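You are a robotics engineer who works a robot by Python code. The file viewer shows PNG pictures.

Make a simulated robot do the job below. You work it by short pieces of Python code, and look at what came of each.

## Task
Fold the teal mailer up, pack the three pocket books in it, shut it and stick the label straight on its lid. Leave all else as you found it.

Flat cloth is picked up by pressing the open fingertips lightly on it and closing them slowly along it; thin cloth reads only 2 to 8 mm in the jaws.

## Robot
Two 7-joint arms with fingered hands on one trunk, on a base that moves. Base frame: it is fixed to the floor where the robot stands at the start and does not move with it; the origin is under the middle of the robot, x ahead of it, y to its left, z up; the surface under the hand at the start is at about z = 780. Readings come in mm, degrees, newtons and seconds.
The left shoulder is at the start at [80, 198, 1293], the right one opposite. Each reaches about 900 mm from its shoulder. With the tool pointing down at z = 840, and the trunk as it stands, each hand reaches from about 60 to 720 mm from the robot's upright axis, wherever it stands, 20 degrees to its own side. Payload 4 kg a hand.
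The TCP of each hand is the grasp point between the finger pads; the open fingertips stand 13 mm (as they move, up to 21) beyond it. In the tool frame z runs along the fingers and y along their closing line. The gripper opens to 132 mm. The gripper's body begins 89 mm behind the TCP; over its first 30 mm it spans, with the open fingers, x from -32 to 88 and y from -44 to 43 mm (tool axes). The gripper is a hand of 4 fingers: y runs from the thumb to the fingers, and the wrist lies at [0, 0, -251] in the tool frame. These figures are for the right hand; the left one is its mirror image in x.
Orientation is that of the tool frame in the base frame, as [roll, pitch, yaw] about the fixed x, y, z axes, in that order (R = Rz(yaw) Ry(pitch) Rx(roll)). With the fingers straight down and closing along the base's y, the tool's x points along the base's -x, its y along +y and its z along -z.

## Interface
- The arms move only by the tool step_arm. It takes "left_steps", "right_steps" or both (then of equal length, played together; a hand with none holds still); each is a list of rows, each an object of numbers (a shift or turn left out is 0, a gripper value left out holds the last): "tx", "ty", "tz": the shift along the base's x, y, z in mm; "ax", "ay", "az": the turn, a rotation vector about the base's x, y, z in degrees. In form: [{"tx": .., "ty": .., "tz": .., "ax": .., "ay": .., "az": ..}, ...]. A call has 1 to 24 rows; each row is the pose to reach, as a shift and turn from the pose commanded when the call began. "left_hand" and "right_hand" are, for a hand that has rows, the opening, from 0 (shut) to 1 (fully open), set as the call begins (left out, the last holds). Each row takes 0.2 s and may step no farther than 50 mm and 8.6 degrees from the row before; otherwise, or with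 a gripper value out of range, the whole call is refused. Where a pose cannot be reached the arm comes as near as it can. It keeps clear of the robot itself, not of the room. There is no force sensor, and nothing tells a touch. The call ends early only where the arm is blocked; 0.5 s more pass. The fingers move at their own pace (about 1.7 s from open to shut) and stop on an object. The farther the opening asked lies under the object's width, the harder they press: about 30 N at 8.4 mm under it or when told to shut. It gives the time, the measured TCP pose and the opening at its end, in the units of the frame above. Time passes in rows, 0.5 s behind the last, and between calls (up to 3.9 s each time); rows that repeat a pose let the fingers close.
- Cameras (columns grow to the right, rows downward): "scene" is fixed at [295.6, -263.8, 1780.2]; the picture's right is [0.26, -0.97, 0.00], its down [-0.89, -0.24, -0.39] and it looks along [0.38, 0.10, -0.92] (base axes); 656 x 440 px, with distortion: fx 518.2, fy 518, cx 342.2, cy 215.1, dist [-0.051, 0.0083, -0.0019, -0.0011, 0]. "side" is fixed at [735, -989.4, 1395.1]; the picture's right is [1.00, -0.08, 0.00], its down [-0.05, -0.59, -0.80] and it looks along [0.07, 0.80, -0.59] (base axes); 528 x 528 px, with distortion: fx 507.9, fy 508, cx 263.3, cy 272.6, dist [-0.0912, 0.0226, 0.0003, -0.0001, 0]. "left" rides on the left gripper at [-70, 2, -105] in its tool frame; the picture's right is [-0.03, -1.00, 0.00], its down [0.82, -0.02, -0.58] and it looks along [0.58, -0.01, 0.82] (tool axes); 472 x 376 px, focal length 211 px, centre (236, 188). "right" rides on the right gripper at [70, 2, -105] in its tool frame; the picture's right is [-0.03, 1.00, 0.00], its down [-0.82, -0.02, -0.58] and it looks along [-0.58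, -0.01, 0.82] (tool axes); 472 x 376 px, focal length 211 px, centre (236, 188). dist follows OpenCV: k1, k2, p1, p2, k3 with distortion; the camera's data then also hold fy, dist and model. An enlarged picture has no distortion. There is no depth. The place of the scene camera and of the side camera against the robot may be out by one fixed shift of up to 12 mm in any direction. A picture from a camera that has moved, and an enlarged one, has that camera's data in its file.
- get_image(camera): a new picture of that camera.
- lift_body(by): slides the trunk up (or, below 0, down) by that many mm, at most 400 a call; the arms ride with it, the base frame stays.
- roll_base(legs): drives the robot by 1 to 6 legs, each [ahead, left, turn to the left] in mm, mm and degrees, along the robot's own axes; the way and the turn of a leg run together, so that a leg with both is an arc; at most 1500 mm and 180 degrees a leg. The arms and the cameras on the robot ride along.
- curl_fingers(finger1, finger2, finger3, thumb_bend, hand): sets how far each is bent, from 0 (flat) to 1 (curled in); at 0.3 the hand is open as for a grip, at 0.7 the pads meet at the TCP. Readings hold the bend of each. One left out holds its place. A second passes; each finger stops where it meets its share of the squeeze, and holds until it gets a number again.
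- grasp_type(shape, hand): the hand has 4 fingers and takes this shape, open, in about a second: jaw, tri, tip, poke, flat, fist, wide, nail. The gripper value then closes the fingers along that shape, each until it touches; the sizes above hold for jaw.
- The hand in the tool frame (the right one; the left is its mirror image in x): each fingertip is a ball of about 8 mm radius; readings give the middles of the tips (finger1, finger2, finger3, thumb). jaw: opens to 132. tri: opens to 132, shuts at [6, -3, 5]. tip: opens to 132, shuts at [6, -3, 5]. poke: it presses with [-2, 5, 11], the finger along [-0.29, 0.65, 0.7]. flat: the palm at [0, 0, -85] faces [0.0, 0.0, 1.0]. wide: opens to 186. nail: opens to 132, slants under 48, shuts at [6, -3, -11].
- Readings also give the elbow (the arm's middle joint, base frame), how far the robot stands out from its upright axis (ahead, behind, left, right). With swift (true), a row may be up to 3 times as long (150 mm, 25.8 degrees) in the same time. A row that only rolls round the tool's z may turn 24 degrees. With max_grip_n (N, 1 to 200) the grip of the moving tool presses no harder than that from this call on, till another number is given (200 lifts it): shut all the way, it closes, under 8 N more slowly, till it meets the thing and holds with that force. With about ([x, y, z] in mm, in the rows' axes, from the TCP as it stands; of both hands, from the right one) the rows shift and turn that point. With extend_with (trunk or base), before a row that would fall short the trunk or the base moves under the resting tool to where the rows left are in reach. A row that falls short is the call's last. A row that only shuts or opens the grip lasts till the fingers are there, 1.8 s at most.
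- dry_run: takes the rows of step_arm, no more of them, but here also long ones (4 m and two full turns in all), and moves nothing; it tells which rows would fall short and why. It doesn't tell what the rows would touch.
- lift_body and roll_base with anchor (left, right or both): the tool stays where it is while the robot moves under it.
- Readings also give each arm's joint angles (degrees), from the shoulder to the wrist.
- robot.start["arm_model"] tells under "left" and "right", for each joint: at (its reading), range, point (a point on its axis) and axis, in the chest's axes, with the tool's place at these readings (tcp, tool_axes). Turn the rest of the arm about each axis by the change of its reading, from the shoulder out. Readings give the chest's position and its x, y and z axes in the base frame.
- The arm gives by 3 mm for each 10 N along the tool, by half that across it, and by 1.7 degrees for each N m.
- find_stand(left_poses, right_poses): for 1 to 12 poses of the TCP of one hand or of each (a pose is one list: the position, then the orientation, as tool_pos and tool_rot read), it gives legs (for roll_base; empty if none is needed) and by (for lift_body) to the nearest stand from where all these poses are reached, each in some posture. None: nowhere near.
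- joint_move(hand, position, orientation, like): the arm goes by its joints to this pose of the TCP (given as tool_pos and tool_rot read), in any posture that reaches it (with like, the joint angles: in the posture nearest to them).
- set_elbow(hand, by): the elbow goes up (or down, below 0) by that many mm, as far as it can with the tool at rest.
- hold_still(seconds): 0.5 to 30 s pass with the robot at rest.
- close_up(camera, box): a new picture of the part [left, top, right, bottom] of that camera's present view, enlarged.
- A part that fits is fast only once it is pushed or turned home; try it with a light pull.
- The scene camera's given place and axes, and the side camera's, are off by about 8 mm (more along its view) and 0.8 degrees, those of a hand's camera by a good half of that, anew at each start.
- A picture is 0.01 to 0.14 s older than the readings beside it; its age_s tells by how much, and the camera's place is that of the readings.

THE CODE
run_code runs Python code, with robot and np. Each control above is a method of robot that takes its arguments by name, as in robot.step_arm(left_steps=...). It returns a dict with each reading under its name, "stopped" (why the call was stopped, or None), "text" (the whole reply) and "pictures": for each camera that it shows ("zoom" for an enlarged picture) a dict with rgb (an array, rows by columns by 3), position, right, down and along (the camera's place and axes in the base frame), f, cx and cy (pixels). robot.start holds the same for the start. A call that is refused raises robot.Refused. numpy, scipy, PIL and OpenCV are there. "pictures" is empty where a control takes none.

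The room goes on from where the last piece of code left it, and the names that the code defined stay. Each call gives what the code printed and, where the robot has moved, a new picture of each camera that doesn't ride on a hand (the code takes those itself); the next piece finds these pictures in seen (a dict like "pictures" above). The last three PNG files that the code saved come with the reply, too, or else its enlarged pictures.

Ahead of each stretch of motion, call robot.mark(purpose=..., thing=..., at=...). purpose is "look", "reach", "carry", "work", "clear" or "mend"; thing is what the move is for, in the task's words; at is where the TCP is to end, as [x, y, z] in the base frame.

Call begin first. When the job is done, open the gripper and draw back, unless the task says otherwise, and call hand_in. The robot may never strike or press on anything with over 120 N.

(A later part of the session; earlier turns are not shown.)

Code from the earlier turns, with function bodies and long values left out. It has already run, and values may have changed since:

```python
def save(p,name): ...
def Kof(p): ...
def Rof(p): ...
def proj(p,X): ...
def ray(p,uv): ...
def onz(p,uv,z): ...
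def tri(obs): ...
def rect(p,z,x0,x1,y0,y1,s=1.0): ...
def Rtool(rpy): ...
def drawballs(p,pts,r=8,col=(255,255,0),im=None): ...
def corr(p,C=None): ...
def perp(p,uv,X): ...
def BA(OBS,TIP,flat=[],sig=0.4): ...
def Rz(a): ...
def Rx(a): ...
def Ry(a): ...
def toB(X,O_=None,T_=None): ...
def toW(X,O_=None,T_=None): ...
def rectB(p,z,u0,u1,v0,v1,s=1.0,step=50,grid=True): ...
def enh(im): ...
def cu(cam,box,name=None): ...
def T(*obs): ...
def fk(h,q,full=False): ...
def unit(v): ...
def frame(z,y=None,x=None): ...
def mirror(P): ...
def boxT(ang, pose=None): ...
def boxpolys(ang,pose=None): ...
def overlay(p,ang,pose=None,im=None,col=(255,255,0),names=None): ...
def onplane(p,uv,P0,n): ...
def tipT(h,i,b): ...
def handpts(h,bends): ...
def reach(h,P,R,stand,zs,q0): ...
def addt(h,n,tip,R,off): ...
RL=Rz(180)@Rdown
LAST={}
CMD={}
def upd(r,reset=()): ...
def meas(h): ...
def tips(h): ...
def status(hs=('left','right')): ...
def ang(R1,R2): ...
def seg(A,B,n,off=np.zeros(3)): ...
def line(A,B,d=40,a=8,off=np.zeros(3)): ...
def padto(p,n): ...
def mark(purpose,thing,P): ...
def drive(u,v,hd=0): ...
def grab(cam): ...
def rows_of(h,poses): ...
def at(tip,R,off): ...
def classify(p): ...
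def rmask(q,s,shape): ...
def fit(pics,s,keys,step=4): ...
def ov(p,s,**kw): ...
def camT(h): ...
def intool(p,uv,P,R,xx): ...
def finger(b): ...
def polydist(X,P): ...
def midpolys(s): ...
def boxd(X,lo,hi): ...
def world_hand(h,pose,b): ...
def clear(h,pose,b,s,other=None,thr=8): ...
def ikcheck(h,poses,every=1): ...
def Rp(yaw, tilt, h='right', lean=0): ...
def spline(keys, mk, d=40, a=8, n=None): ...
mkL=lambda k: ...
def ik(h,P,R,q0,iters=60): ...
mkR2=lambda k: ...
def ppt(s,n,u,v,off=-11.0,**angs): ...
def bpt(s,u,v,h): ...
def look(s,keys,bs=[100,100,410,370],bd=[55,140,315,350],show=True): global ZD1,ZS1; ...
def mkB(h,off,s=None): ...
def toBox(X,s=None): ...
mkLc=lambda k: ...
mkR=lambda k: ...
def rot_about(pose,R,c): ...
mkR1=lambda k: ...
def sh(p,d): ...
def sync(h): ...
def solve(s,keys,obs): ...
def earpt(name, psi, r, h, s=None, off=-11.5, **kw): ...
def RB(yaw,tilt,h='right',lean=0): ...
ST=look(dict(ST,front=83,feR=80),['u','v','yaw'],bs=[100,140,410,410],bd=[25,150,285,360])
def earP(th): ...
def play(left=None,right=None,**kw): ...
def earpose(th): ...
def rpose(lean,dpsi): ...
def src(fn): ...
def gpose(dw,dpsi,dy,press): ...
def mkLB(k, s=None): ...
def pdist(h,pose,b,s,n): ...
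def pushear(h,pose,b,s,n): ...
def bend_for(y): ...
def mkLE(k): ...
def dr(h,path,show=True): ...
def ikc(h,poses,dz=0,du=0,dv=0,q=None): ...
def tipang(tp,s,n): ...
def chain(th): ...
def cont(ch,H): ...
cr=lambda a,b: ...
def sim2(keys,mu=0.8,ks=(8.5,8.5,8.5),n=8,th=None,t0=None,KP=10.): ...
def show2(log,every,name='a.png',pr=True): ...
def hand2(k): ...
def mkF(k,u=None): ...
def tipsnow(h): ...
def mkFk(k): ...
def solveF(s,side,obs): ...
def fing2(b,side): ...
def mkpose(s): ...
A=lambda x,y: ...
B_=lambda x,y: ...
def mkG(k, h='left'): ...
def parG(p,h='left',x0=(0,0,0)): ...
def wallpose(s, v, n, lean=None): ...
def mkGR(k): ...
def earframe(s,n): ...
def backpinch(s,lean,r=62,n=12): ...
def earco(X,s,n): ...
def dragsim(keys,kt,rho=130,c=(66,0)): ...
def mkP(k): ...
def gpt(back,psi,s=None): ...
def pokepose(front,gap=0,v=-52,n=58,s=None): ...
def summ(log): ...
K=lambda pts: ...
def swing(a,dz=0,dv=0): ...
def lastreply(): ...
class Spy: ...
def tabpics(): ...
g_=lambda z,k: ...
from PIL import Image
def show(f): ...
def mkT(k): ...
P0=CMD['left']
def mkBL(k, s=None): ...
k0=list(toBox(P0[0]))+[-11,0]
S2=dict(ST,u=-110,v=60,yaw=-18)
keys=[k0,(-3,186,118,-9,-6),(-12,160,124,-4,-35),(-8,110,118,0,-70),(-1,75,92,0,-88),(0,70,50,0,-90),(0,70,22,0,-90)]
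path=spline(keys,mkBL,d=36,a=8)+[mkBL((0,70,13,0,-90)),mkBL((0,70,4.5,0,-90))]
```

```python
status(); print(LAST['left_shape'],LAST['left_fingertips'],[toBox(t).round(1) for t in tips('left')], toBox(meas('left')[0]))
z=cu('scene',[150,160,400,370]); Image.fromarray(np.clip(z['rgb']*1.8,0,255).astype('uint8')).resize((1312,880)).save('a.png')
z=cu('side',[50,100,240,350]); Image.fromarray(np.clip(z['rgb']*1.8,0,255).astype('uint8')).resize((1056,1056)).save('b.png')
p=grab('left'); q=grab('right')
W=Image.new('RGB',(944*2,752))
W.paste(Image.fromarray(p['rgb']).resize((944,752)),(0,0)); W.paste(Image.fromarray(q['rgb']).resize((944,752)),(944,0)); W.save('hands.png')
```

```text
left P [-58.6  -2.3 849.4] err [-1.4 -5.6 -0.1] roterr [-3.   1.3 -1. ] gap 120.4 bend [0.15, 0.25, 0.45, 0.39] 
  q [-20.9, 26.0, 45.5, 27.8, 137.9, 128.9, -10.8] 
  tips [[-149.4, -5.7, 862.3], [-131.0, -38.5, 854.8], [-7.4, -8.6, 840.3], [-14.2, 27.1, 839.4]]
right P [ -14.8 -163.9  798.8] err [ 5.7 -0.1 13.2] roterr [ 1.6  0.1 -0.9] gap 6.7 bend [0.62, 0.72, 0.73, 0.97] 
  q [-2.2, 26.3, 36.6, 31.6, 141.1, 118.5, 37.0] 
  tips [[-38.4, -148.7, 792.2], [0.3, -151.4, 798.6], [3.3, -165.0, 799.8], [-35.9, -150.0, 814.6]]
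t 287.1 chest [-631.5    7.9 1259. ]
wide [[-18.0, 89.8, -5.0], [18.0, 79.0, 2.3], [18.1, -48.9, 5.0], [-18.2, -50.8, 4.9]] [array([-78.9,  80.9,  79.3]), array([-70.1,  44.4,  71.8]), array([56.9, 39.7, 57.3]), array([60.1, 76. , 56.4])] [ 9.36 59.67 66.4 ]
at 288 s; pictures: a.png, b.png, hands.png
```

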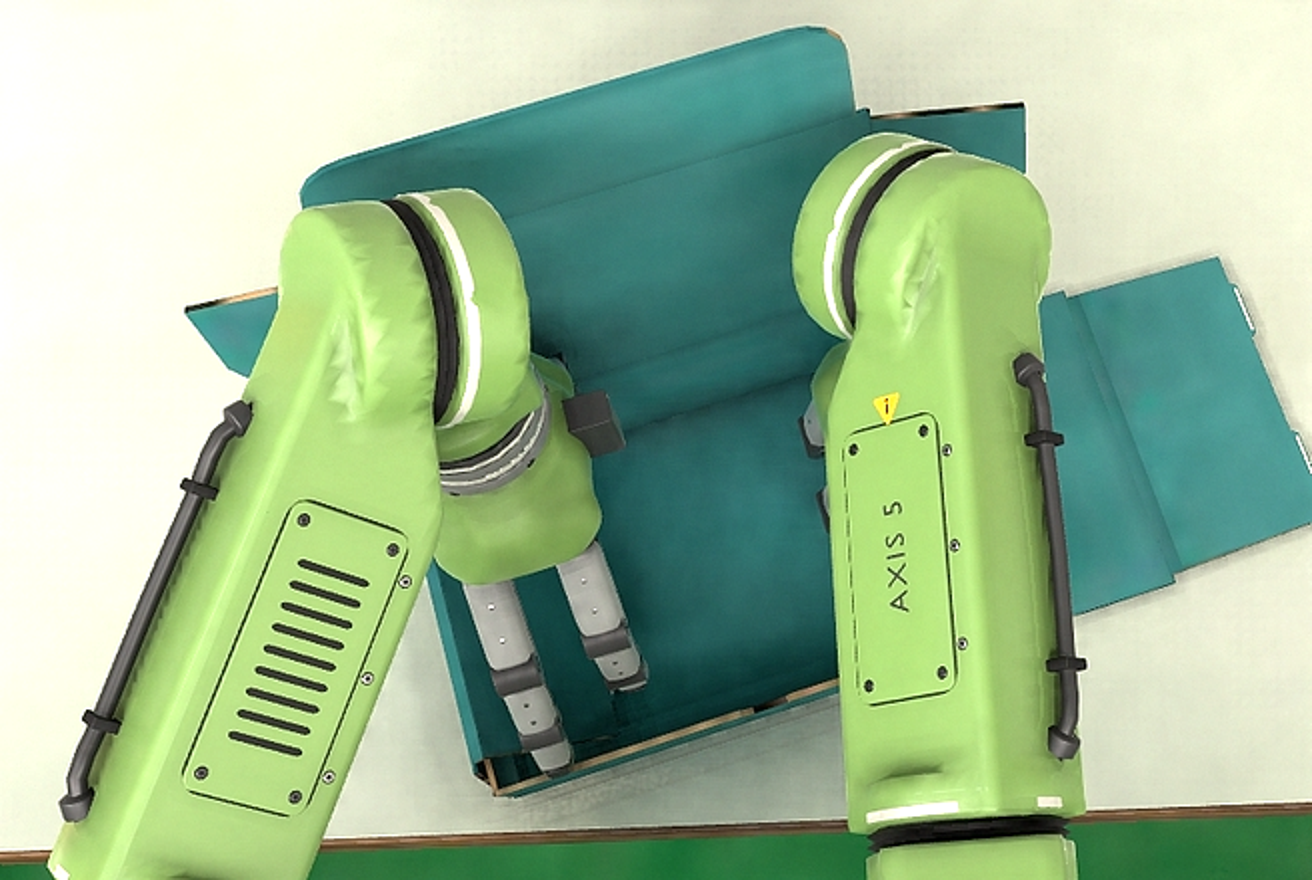

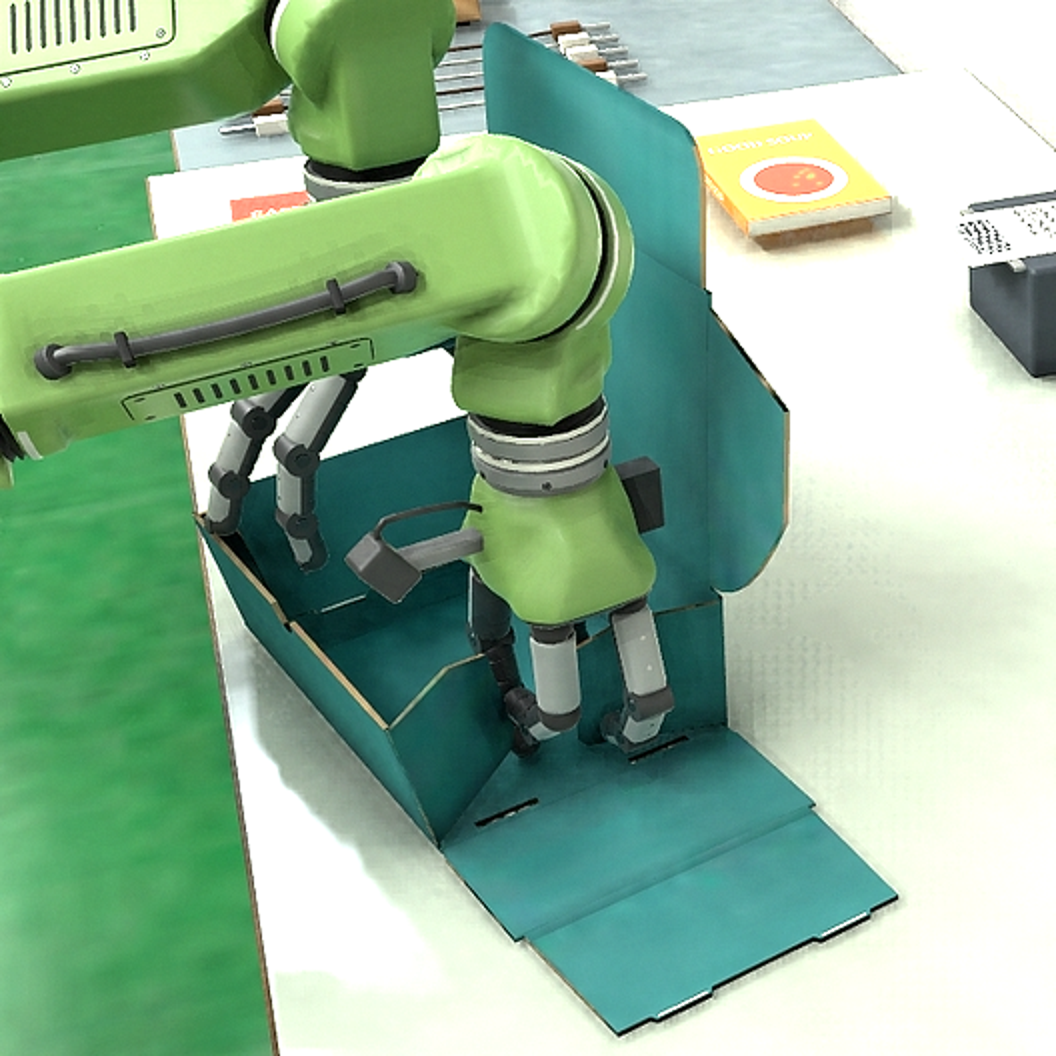

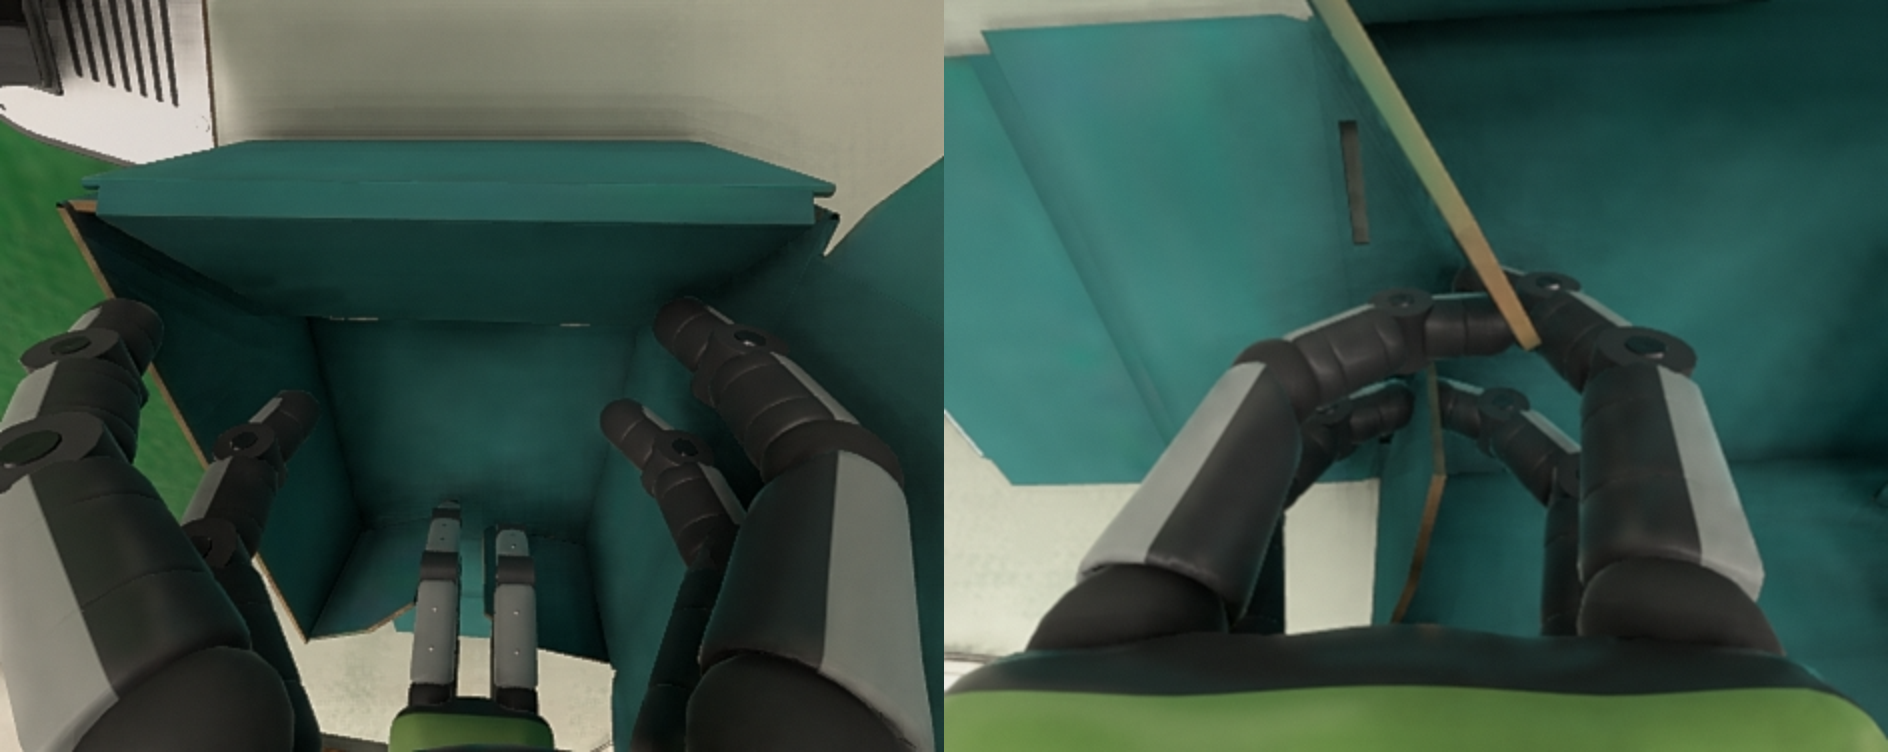

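```python
print(LAST['robot x, y, heading'], LAST['right_shape'])
cR=sync('right'); print('right cmd',cR[0].round(1),CMD['right'][0].round(1))
cL=sync('left'); print('left cmd',cL[0].round(1),CMD['left'][0].round(1))
CMD['right']=cR; CMD['left']=cL
tgt=mkBL((6,66,88,0,-90))
mark('mend','teal mailer: lift finger off the front wall',tgt[0])
play(left=[sh(CMD['left'],[0,0,12]),tgt,tgt,tgt],left_hand=0.32)
status(); print(LAST['left_shape'],LAST['left_fingertips'],[toBox(t).round(1) for t in tips('left')], toBox(meas('left')[0]))
z=cu('scene',[150,160,400,370]); Image.fromarray(np.clip(z['rgb']*1.8,0,255).astype('uint8')).resize((1312,880)).save('a.png')
z=cu('side',[50,100,240,350]); Image.fromarray(np.clip(z['rgb']*1.8,0,255).astype('uint8')).resize((1056,1056)).save('b.png')
p=grab('left'); q=grab('right')
W=Image.new('RGB',(944*2,752))
W.paste(Image.fromarray(p['rgb']).resize((944,752)),(0,0)); W.paste(Image.fromarray(q['rgb']).resize((944,752)),(944,0)); W.save('hands.png')
```

```text
[-60.9, -190.8, 17.3] fingers
right cmd [ -16.6 -163.   795.6] [ -20.5 -163.9  785.6]
left cmd [-54.7   4.1 849.1] [-57.2   3.3 849.5]
left P [-69.3   0.2 876.1] err [-5.7 -2.6  5.1] roterr [-1.7 -0.3 -0.8] gap 59.3 bend [0.47, 0.53, 0.53, 0.53] 
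  q [-22.4, 17.0, 54.8, 33.6, 133.3, 131.8, -10.6] 
  tips [[-118.9, 5.1, 872.2], [-100.6, -27.0, 871.8], [-30.0, -8.0, 871.2], [-40.2, 25.5, 870.1]]
right P [ -16.5 -162.9  797.9] err [0.1 0.1 2.3] roterr [ 0.2  0.1 -0.6] gap 7.2 bend [0.63, 0.72, 0.73, 0.96] 
  q [-2.2, 26.1, 36.4, 31.6, 141.0, 118.2, 37.0] 
  tips [[-39.4, -149.1, 792.9], [-1.4, -150.3, 797.7], [1.6, -163.8, 799.0], [-38.0, -148.4, 814.3]]
t 288.9 chest [-635.4    9.6 1259.9]
wide [[-17.6, 46.7, 3.5], [18.1, 37.3, 5.0], [17.9, -35.8, 5.3], [-17.1, -34.6, 5.4]] [array([-46.6,  83.2,  89.2]), array([-37.7,  47.3,  88.8]), array([35.3, 46.4, 88.2]), array([34.7, 81.4, 87.1])] [-0.17 65.   93.1 ]
at 289 s; pictures: scene, side, a.png, b.png, hands.png
```

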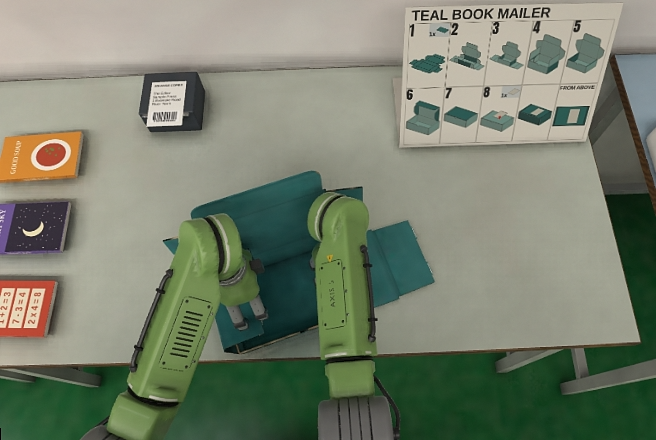

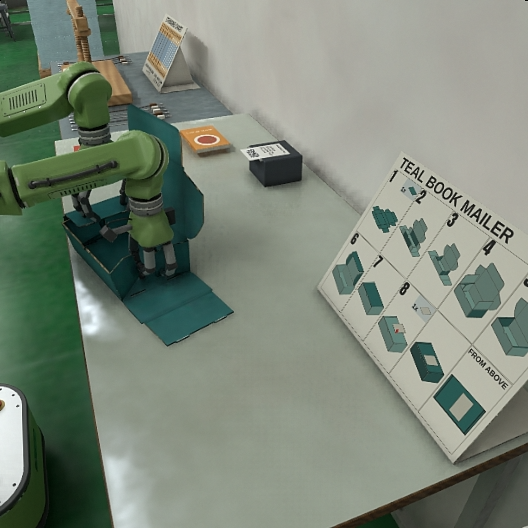

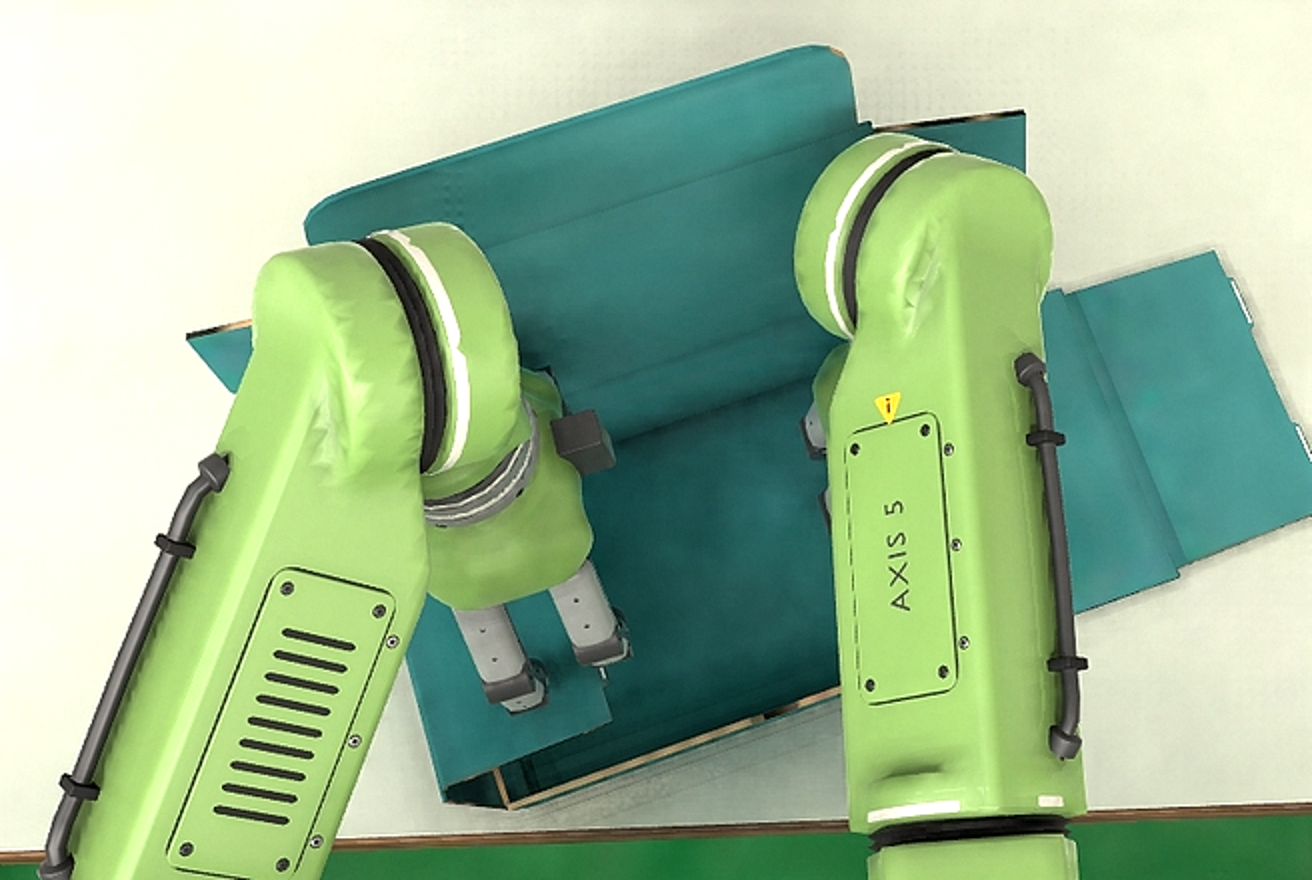

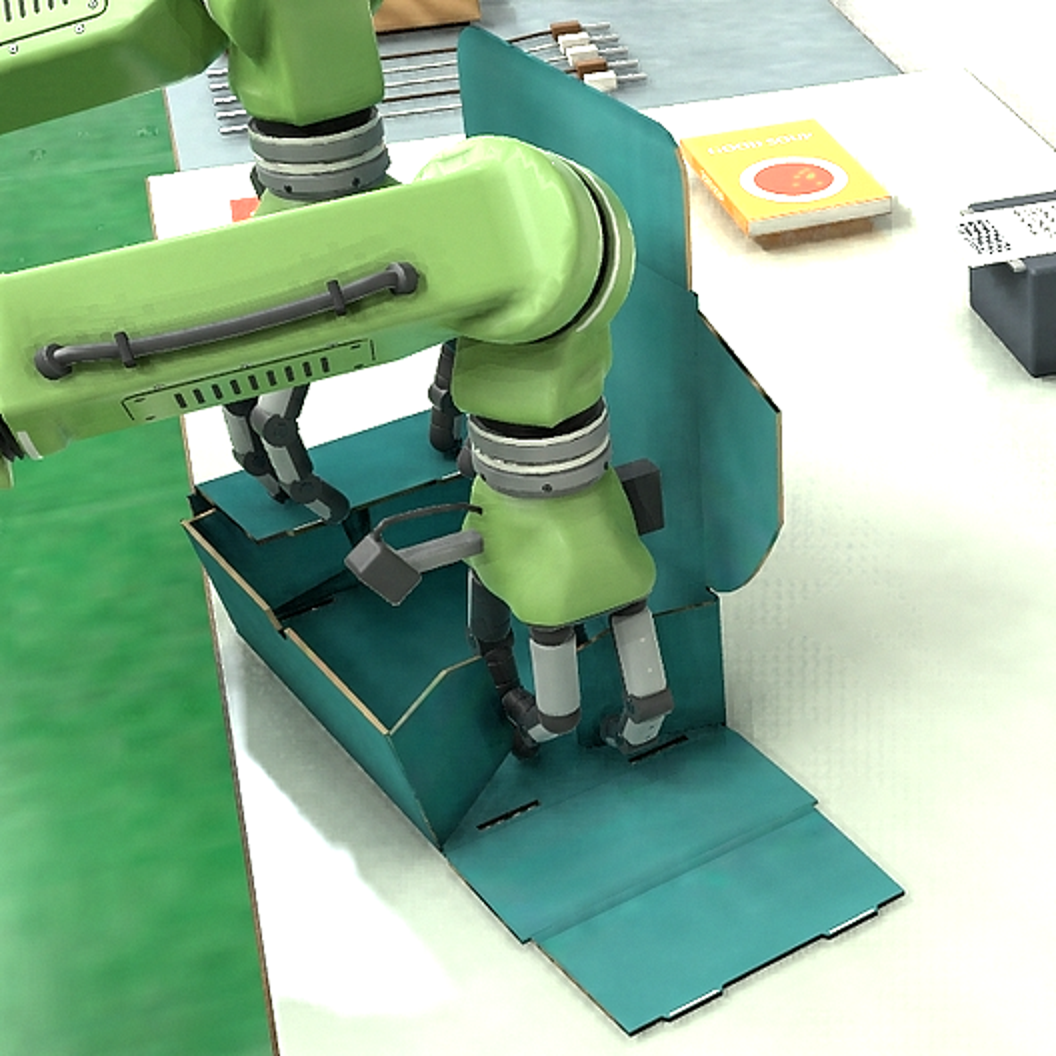

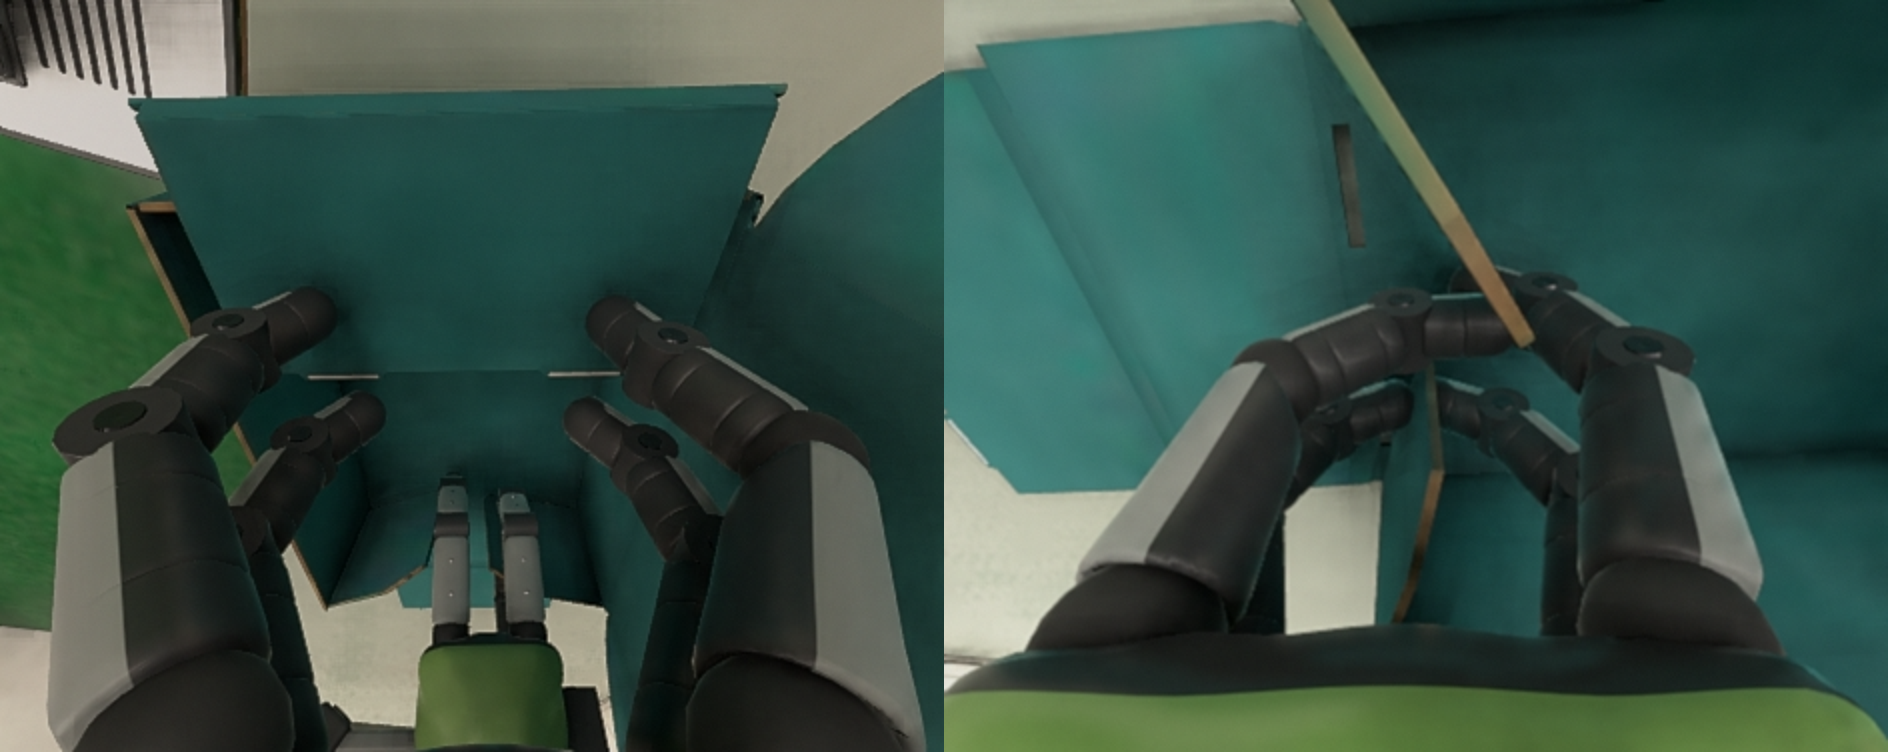

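```python
z1=cu('left',[135,170,215,210]); Image.fromarray(np.clip(z1['rgb']*2.0,0,255).astype('uint8')).resize((944,752)).save('a.png')
z2=cu('side',[160,315,240,355]); Image.fromarray(np.clip(z2['rgb']*1.5,0,255).astype('uint8')).resize((1056,1056)).save('b.png')
z3=cu('side',[55,185,135,265]); Image.fromarray(np.clip(z3['rgb']*2.5,0,255).astype('uint8')).resize((1056,1056)).save('c.png')
print(z1['rgb'].shape,z1['f'],z1['cx'],z1['cy'])
show(solve); show(A); show(B_); show(ppt); show(ov)
```

```text
(376, 472, 3) 1244.1 595.9 176.2
s keys obs RESUME keys obs s BUILD_TUPLE <code object f at 0x560486e6cd10, file "code65", line 3> MAKE_FUNCTION closure f least_squares + NULL f keys GET_ITER k SWAP BUILD_LIST SWAP GET_ITER to L3 k s get + NULL|self k 0 CALL LIST_APPEND to L2 END_FOR POP_TOP SWAP k CALL r dict + NULL s CALL t, t update + NULL|self zip + NULL keys r x CALL GET_ITER k v SWAP BUILD_MAP SWAP GET_ITER to L7 UNPACK_SEQUENCE k, v k round + NULL float + NULL v CALL 1 CALL MAP_ADD to L6 END_FOR POP_TOP SWAP v k CALL POP_TOP print + NULL keys GET_ITER k SWAP BUILD_MAP SWAP GET_ITER to L11 k, k t, k BINARY_SUBSCR MAP_ADD to L10 END_FOR POP_TOP SWAP k 'res' r fun round + NULL|self 1 CALL CALL POP_TOP t RETURN_VALUE SWAP POP_TOP SWAP k RERAISE SWAP POP_TOP SWAP v k RERAISE SWAP POP_TOP SWAP k RERAISE ExceptionTable: [5] [5] [4] 3>: COPY_FREE_VARS RESUME dict + NULL s CALL t, t update + NULL|self zip + NULL keys x CALL CALL POP_TOP np concatenate + NULL|self obs GET_ITER p uv n u v o SWAP BUILD_LIST SWAP GET_ITER to L3 UNPACK_SEQUENCE p, uv n, u v, o proj + NULL corr + NULL p CALL toW + NULL ppt + NULL t, n u, v o CALL CALL CALL np array + NULL|self uv CALL - LIST_APPEND to L2 END_FOR POP_TOP SWAP o v u n uv p CALL RETURN_VALUE SWAP POP_TOP SWAP o v u n uv p RERAISE ExceptionTable: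 [9]
RESUME x 1.5 / y 1.5 / BUILD_TUPLE RETURN_VALUE
RESUME x 2 / y 2 / BUILD_TUPLE RETURN_VALUE
RESUME dict + NULL s CALL t, t update + NULL|self angs CALL POP_TOP boxT + NULL t mkpose + NULL t CALL CALL n BINARY_SUBSCR UNPACK_SEQUENCE R, tt R np array + NULL|self u, v off BUILD_LIST CALL @ tt + RETURN_VALUE
RESUME overlay + NULL p, s mkpose + NULL s CALL BUILD_TUPLE BUILD_MAP kw DICT_MERGE CALL_FUNCTION_EX RETURN_VALUE
at 289 s; pictures: a.png, b.png, c.png
```

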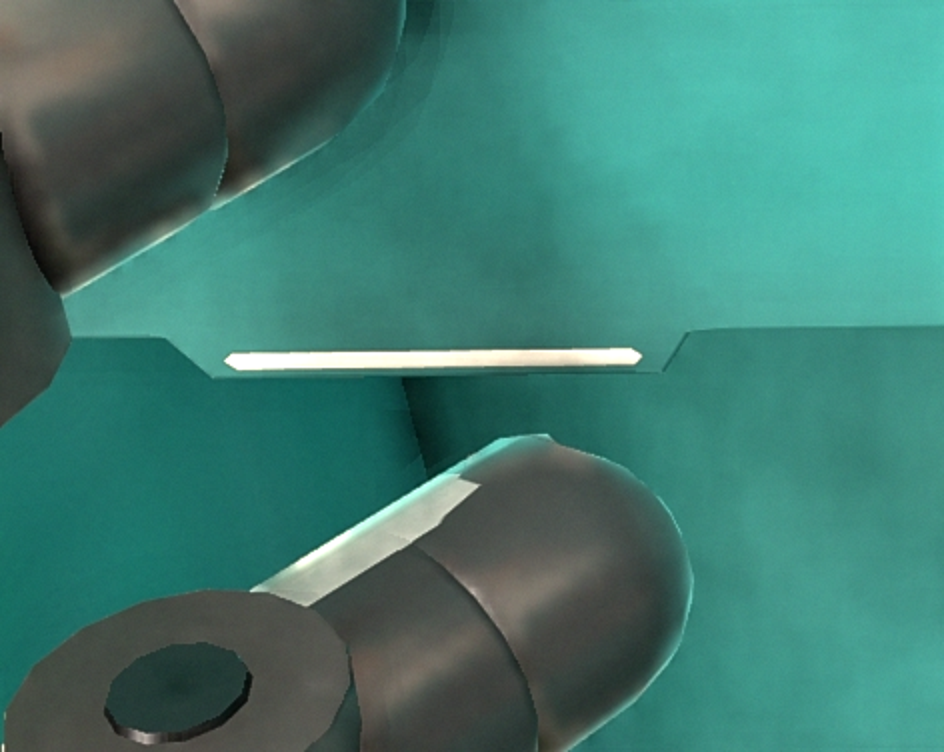

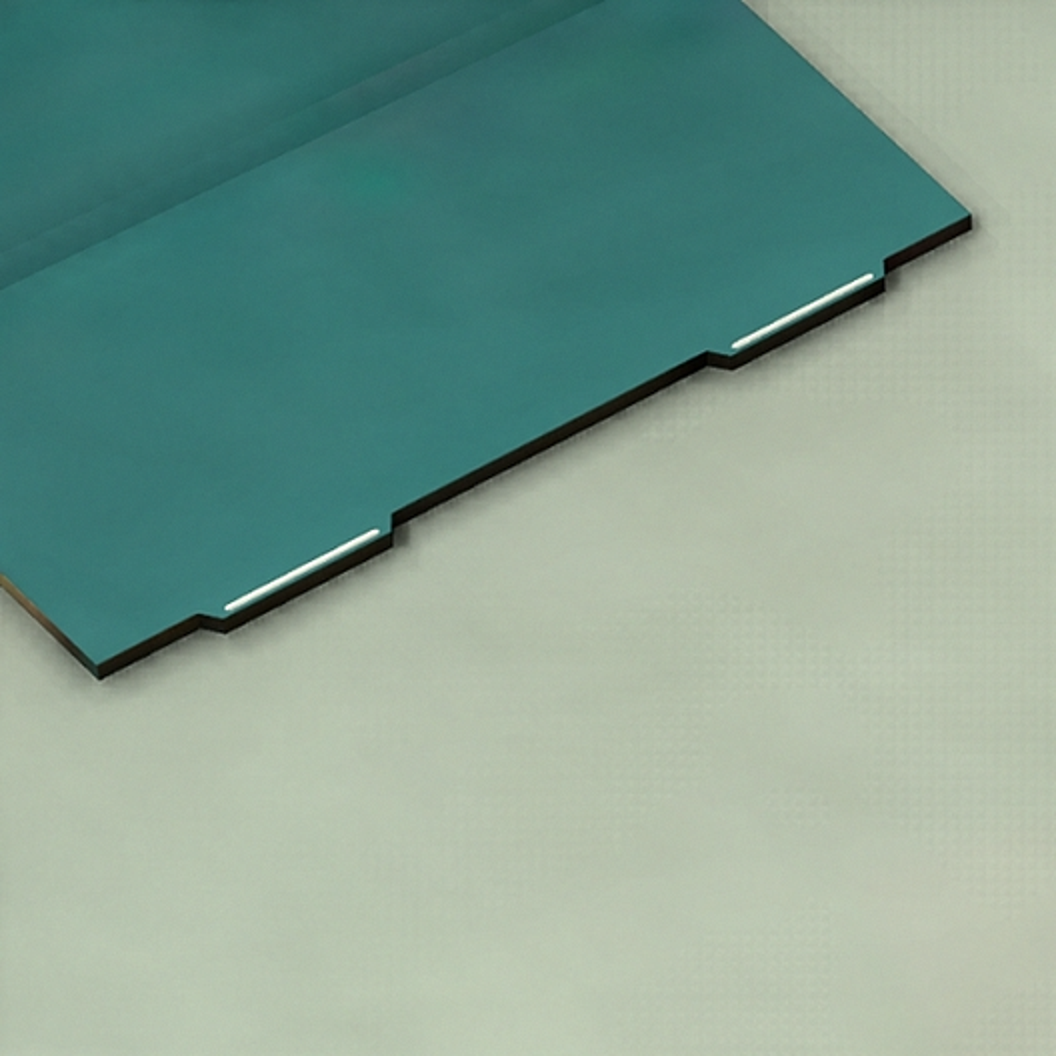

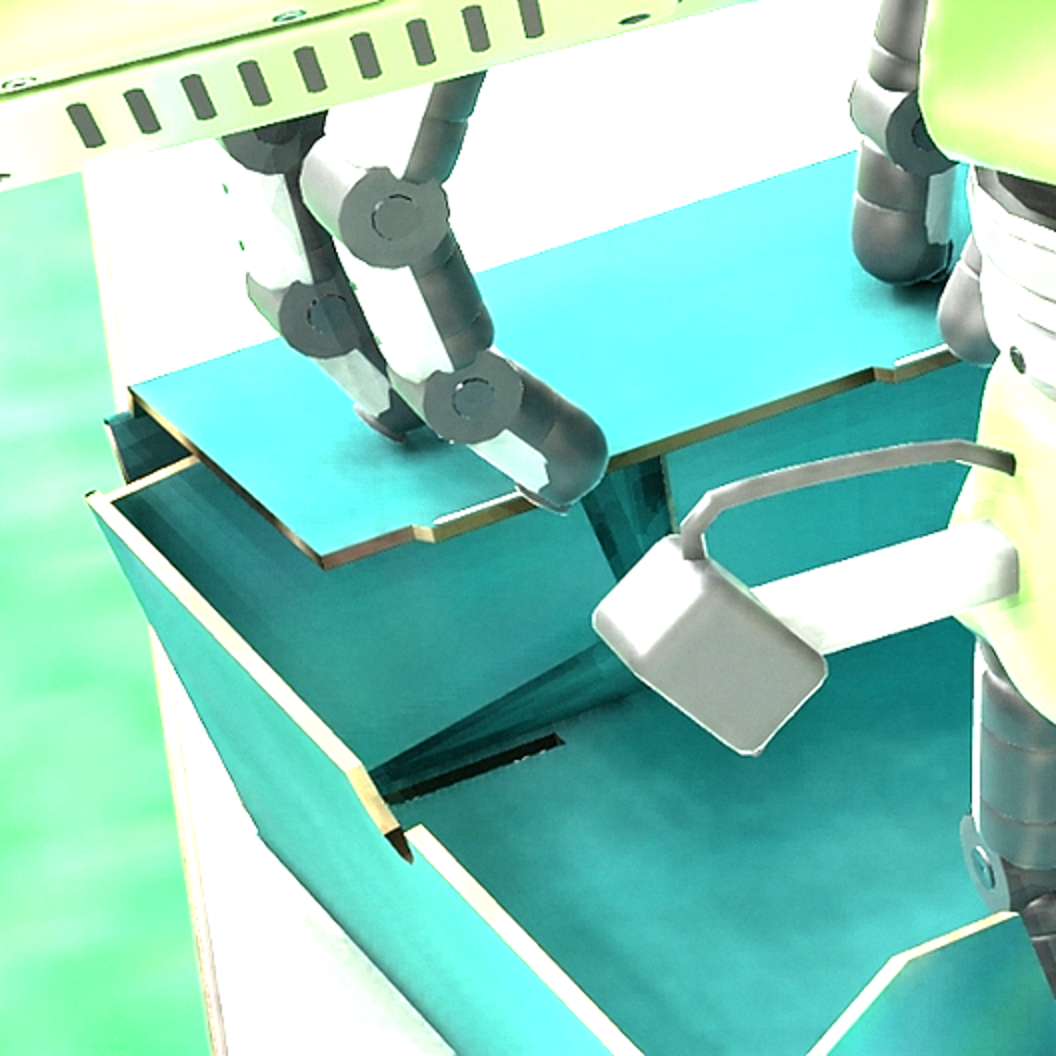

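```python
pl=grab('left'); ps=grab('scene'); pd=grab('side')
zs=cu('scene',[195,270,315,370]); Image.fromarray(np.clip(zs['rgb']*2.2,0,255).astype('uint8')).resize((1312,880)).save('a.png')
Image.fromarray(np.clip(pl['rgb']*1.8,0,255).astype('uint8')).resize((1416,1128)).save('b.png')
zr=cu('scene',[335,205,455,315]); Image.fromarray(np.clip(zr['rgb']*1.5,0,255).astype('uint8')).resize((1312,880)).save('c.png')
show(sim2); print(); show(hand2); print(); show(cont); print(); show(chain); print(); show(fing2); print(); show(summ); print(); show(show2)
```

```text
SUBSCR 0 BINARY_SUBSCR - nn 1 BINARY_SUBSCR UNARY_NEGATIVE nn 0 BINARY_SUBSCR BUILD_LIST CALL j, a >= * LIST_APPEND to L30 END_FOR POP_TOP SWAP m cx N nn q i j LIST_APPEND to L28 END_FOR POP_TOP SWAP m cx N nn q i j a CALL At th 0 BINARY_SUBSCR 90.2 bool(> to L35 slice + NULL 1 3 CALL to L36 slice + NULL 0 3 CALL rows np linalg lstsq + NULL|self At rows BINARY_SUBSCR M An sum + NULL|self 1 CALL - rows BINARY_SUBSCR 0.05 ('rcond', CALL_KW 0 BINARY_SUBSCR ft zip + NULL cs ft CALL GET_ITER to L38 UNPACK_SEQUENCE UNPACK_SEQUENCE j, i q nn N cx m f_ np clip + NULL|self f_ mu UNARY_NEGATIVE N * mu N * CALL f_ N nn * f_ np array + NULL|self nn 1 BINARY_SUBSCR UNARY_NEGATIVE nn 0 BINARY_SUBSCR BUILD_LIST CALL * + Fi F Fi += F roll cr + NULL q -122 0 BUILD_LIST - Fi CALL 1000 / += roll to L37 END_FOR POP_TOP log append + NULL|self dict + NULL k, th copy + NULL|self CALL t0 copy + NULL|self CALL cs GET_ITER j i q nn N cx m SWAP BUILD_LIST SWAP GET_ITER to L42 UNPACK_SEQUENCE j, i q nn N cx m 'io' i BINARY_SUBSCR 'OSI' j BINARY_SUBSCR + round + NULL cx CALL round + NULL float + NULL N CALL 1 CALL int + NULL m CALL BUILD_TUPLE LIST_APPEND to L41 END_FOR POP_TOP SWAP m cx N nn q i j F round + NULL|self 1 CALL round + NULL float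 + NULL roll CALL 2 CALL ('k', 'th', 't0', 'cs', 'F', 'roll' CALL_KW CALL POP_TOP H Hp EXTENDED_ARG to L9 END_FOR POP_TOP log RETURN_VALUE SWAP POP_TOP SWAP b a RERAISE SWAP POP_TOP SWAP m cx N nn q i j RERAISE SWAP POP_TOP SWAP m cx N nn q i j a RERAISE SWAP POP_TOP SWAP m cx N nn q i j RERAISE SWAP POP_TOP SWAP m cx N nn q i j a RERAISE SWAP POP_TOP SWAP m cx N nn q i j RERAISE ExceptionTable: [5] [12] [21] [12] [12] [21] [12] [16] [12] [12] 38>: COPY_FREE_VARS RESUME chain + NULL x CALL ch 0.5 ks * x t0 - 2 ** * sum + NULL|self CALL np pi * 180 / 50 min + NULL x 0 BINARY_SUBSCR 0 CALL 2 ** * + 50 max + NULL x 0 BINARY_SUBSCR 90.3 - 0 CALL 2 ** * + e cont + NULL ch H CALL GET_ITER to L2 c, e 0.5 KP * min + NULL c 3 BINARY_SUBSCR 0 CALL 2 ** * += e to L1 END_FOR POP_TOP anc GET_ITER to L4 UNPACK_SEQUENCE j, cx cy, N tt, w ch, j BINARY_SUBSCR UNPACK_SEQUENCE p, e_ n_, L e mu N * np sqrt + NULL|self w, p - cx, e_ * - cy, n_ * - tt @ 2 ** 0.01 + CALL * += e to L3 END_FOR POP_TOP ch 2 BINARY_SUBSCR UNPACK_SEQUENCE p, e_ n_, L p 76.7 e_ * + 1.5 n_ * + q, e 0.5 KP * min + NULL q 1 BINARY_SUBSCR q 0 BINARY_SUBSCR 113.5 bool(< to L5 0 to L6 3.5 + 0 CALL 2 ** * 0.5 KP * max + NULL q 0 BINARY_SUBSCR 117 - 0 CALL 2 ** * x sum + NULL|self CALL 200 > * + += e e RETURN_VALUE

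RESUME np radians + NULL|self k 2 BINARY_SUBSCR CALL t np array + NULL|self np cos + NULL|self t CALL UNARY_NEGATIVE np sin + NULL|self t CALL BUILD_LIST CALL ey np array + NULL|self np sin + NULL|self t CALL UNARY_NEGATIVE np cos + NULL|self t CALL UNARY_NEGATIVE BUILD_LIST CALL ez np array + NULL|self k None 2 BINARY_SLICE CALL TI 0 BINARY_SUBSCR ey * - TI 1 BINARY_SUBSCR ez * - O_ BUILD_LIST out k 3 BINARY_SUBSCR 1 BUILD_TUPLE k 4 BINARY_SUBSCR -1 BUILD_TUPLE BUILD_TUPLE GET_ITER to L2 UNPACK_SEQUENCE b, sd fing2 + NULL b, sd CALL UNPACK_SEQUENCE P, r out append + NULL|self O_, P None None BUILD_SLICE None 1 BUILD_SLICE BUILD_TUPLE BINARY_SUBSCR ey * + P None None BUILD_SLICE 1 None BUILD_SLICE BUILD_TUPLE BINARY_SUBSCR ez * + r BUILD_TUPLE CALL POP_TOP to L1 END_FOR POP_TOP out, O_ BUILD_TUPLE RETURN_VALUE

RESUME BUILD_LIST res enumerate + NULL ch CALL GET_ITER to L4 UNPACK_SEQUENCE j UNPACK_SEQUENCE p, e n, L enumerate + NULL H CALL GET_ITER to L3 UNPACK_SEQUENCE i UNPACK_SEQUENCE P, r P, p - e @ x, P p - n @ y np clip + NULL|self x 0 L CALL cx np clip + NULL|self y 0 3 CALL cy np hypot + NULL|self x, cx - y, cy - CALL r - d, d argmin + NULL|self CALL m res append + NULL|self j, i m d m BINARY_SUBSCR cx m BINARY_SUBSCR cy m BINARY_SUBSCR BUILD_TUPLE CALL POP_TOP to L2 END_FOR POP_TOP to L1 END_FOR POP_TOP res RETURN_VALUE

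RESUME np array + NULL|self 122.0 0 BUILD_LIST CALL p 0 a BUILD_LIST out zip + NULL LL th CALL GET_ITER to L2 UNPACK_SEQUENCE L, t a np radians + NULL|self t CALL += a np array + NULL|self np cos + NULL|self a CALL np sin + NULL|self a CALL BUILD_LIST CALL e np array + NULL|self e 1 BINARY_SUBSCR e 0 BINARY_SUBSCR UNARY_NEGATIVE BUILD_LIST CALL n, out append + NULL|self p, e n, L BUILD_TUPLE CALL POP_TOP p, L e * + p to L1 END_FOR POP_TOP out RETURN_VALUE

RESUME side 0 bool(< to L1 b 0.86 bool(> to L1 _fing2 + NULL 0.88 side CALL UNPACK_SEQUENCE P, r np clip + NULL|self np arange + NULL|self len + NULL P CALL CALL 19 - len + NULL P CALL 20 - / 0 1 CALL None None BUILD_SLICE None BUILD_TUPLE BINARY_SUBSCR w, P w np array + NULL|self -2.7 -3.5 BUILD_LIST CALL * + r BUILD_TUPLE RETURN_VALUE _fing2 + NULL b, side CALL RETURN_VALUE

RESUME np array + NULL|self log GET_ITER g SWAP BUILD_LIST SWAP GET_ITER to L3 g, g 'roll' BINARY_SUBSCR LIST_APPEND to L2 END_FOR POP_TOP SWAP g CALL r np array + NULL|self log GET_ITER g SWAP BUILD_LIST SWAP GET_ITER to L7 g, g 'F' BINARY_SUBSCR LIST_APPEND to L6 END_FOR POP_TOP SWAP g CALL F, r argmax + NULL|self CALL i 'max roll %.2f at %s  lateral %.1f  end %s' r, i BINARY_SUBSCR log, i BINARY_SUBSCR 'th' BINARY_SUBSCR round + NULL|self 0 CALL F None None BUILD_SLICE 0 BUILD_TUPLE BINARY_SUBSCR min + NULL|self CALL UNARY_NEGATIVE log -1 BINARY_SUBSCR 'th' BINARY_SUBSCR round + NULL|self 0 CALL BUILD_TUPLE % RETURN_VALUE SWAP POP_TOP SWAP g RERAISE SWAP POP_TOP SWAP g RERAISE ExceptionTable: [4] [4]

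RESUME log, every 1 - None every BUILD_SLICE BINARY_SUBSCR L BUILD_LIST ims L GET_ITER EXTENDED_ARG to L9 g np full + NULL|self (290, 380, 3 255 np uint8 CALL im <code object <lambda> at 0x7fdec230b1b0, file "code110", line 63> MAKE_FUNCTION X zip + NULL hand2 + NULL g 'k' BINARY_SUBSCR CALL 0 BINARY_SUBSCR ((255, 150, 150), (150, 150, 255 CALL GET_ITER to L5 UNPACK_SEQUENCE UNPACK_SEQUENCE P, r c zip + NULL P, r CALL GET_ITER to L4 UNPACK_SEQUENCE p, rr cv2 circle + NULL|self im tuple + NULL <code object <genexpr> at 0x7fdec20ad930, file "code110", line 65> MAKE_FUNCTION X PUSH_NULL p CALL GET_ITER CALL CALL int + NULL rr 8 * CALL c -1 cv2 LINE_AA 3 CALL POP_TOP to L3 END_FOR POP_TOP to L2 END_FOR POP_TOP chain + NULL g 'th' BINARY_SUBSCR CALL GET_ITER to L7 UNPACK_SEQUENCE p, e n Ln cv2 fillPoly + NULL|self im, X PUSH_NULL p, p Ln e * + p Ln e * + 3 n * + p 3 n * + BUILD_LIST CALL BUILD_LIST (0, 120, 120 cv2 LINE_AA 3 CALL POP_TOP to L6 END_FOR POP_TOP cv2 fillPoly + NULL|self im, X PUSH_NULL BUILD_LIST ((0, 0), (122, 0), (122, -3), (0, -3 LIST_EXTEND CALL BUILD_LIST (0, 120, 120 cv2 LINE_AA 3 CALL POP_TOP cv2 fillPoly + NULL|self im, X PUSH_NULL BUILD_LIST ((118.6, 2.5), (121.6, 2.5), (121.6, 72), (118.6, 72 LIST_EXTEND CALL BUILD_LIST (255, 140, 0 cv2 LINE_AA 3 CALL POP_TOP cv2 putText + NULL|self im str + NULL g 'th' BINARY_SUBSCR round + NULL|self 0 CALL CALL (5, 15 0 0.45 (0, 0, 0 CALL POP_TOP ims append + NULL|self im CALL POP_TOP pr TO_BOOL to L8 EXTENDED_ARG to L1 print + NULL g 'k' BINARY_SUBSCR round + NULL|self 2 CALL g 'th' BINARY_SUBSCR round + NULL|self 0 CALL g 'cs' BINARY_SUBSCR g 'F' BINARY_SUBSCR g 'roll' BINARY_SUBSCR CALL POP_TOP EXTENDED_ARG to L1 END_FOR POP_TOP name TO_BOOL to L16 len + NULL ims CALL 4 % TO_BOOL to L11 ims append + NULL|self ims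 -1 BINARY_SUBSCR 0 * 255 + CALL POP_TOP len + NULL ims CALL 4 % TO_BOOL to L11 to L10 Image fromarray + NULL|self np vstack + NULL|self range + NULL 0 len + NULL ims CALL 4 CALL GET_ITER i SWAP BUILD_LIST SWAP GET_ITER to L14 i np hstack + NULL|self ims i i 4 + BINARY_SLICE CALL LIST_APPEND to L13 END_FOR POP_TOP SWAP i CALL CALL save + NULL|self name CALL POP_TOP None None SWAP POP_TOP SWAP i RERAISE ExceptionTable: [6] 63>: RESUME np round + NULL|self np array + NULL|self P float CALL 1 -1 BUILD_LIST * -20 240 BUILD_LIST + 8 * CALL astype + NULL|self np int32 CALL RETURN_VALUE 65>: RETURN_GENERATOR POP_TOP RESUME .0 GET_ITER to L3 a int + NULL a CALL YIELD_VALUE RESUME POP_TOP to L2 END_FOR POP_TOP None INTRINSIC_STOPITERATION_ERROR RERAISE ExceptionTable: lasti
at 289 s; pictures: a.png, b.png, c.png
```

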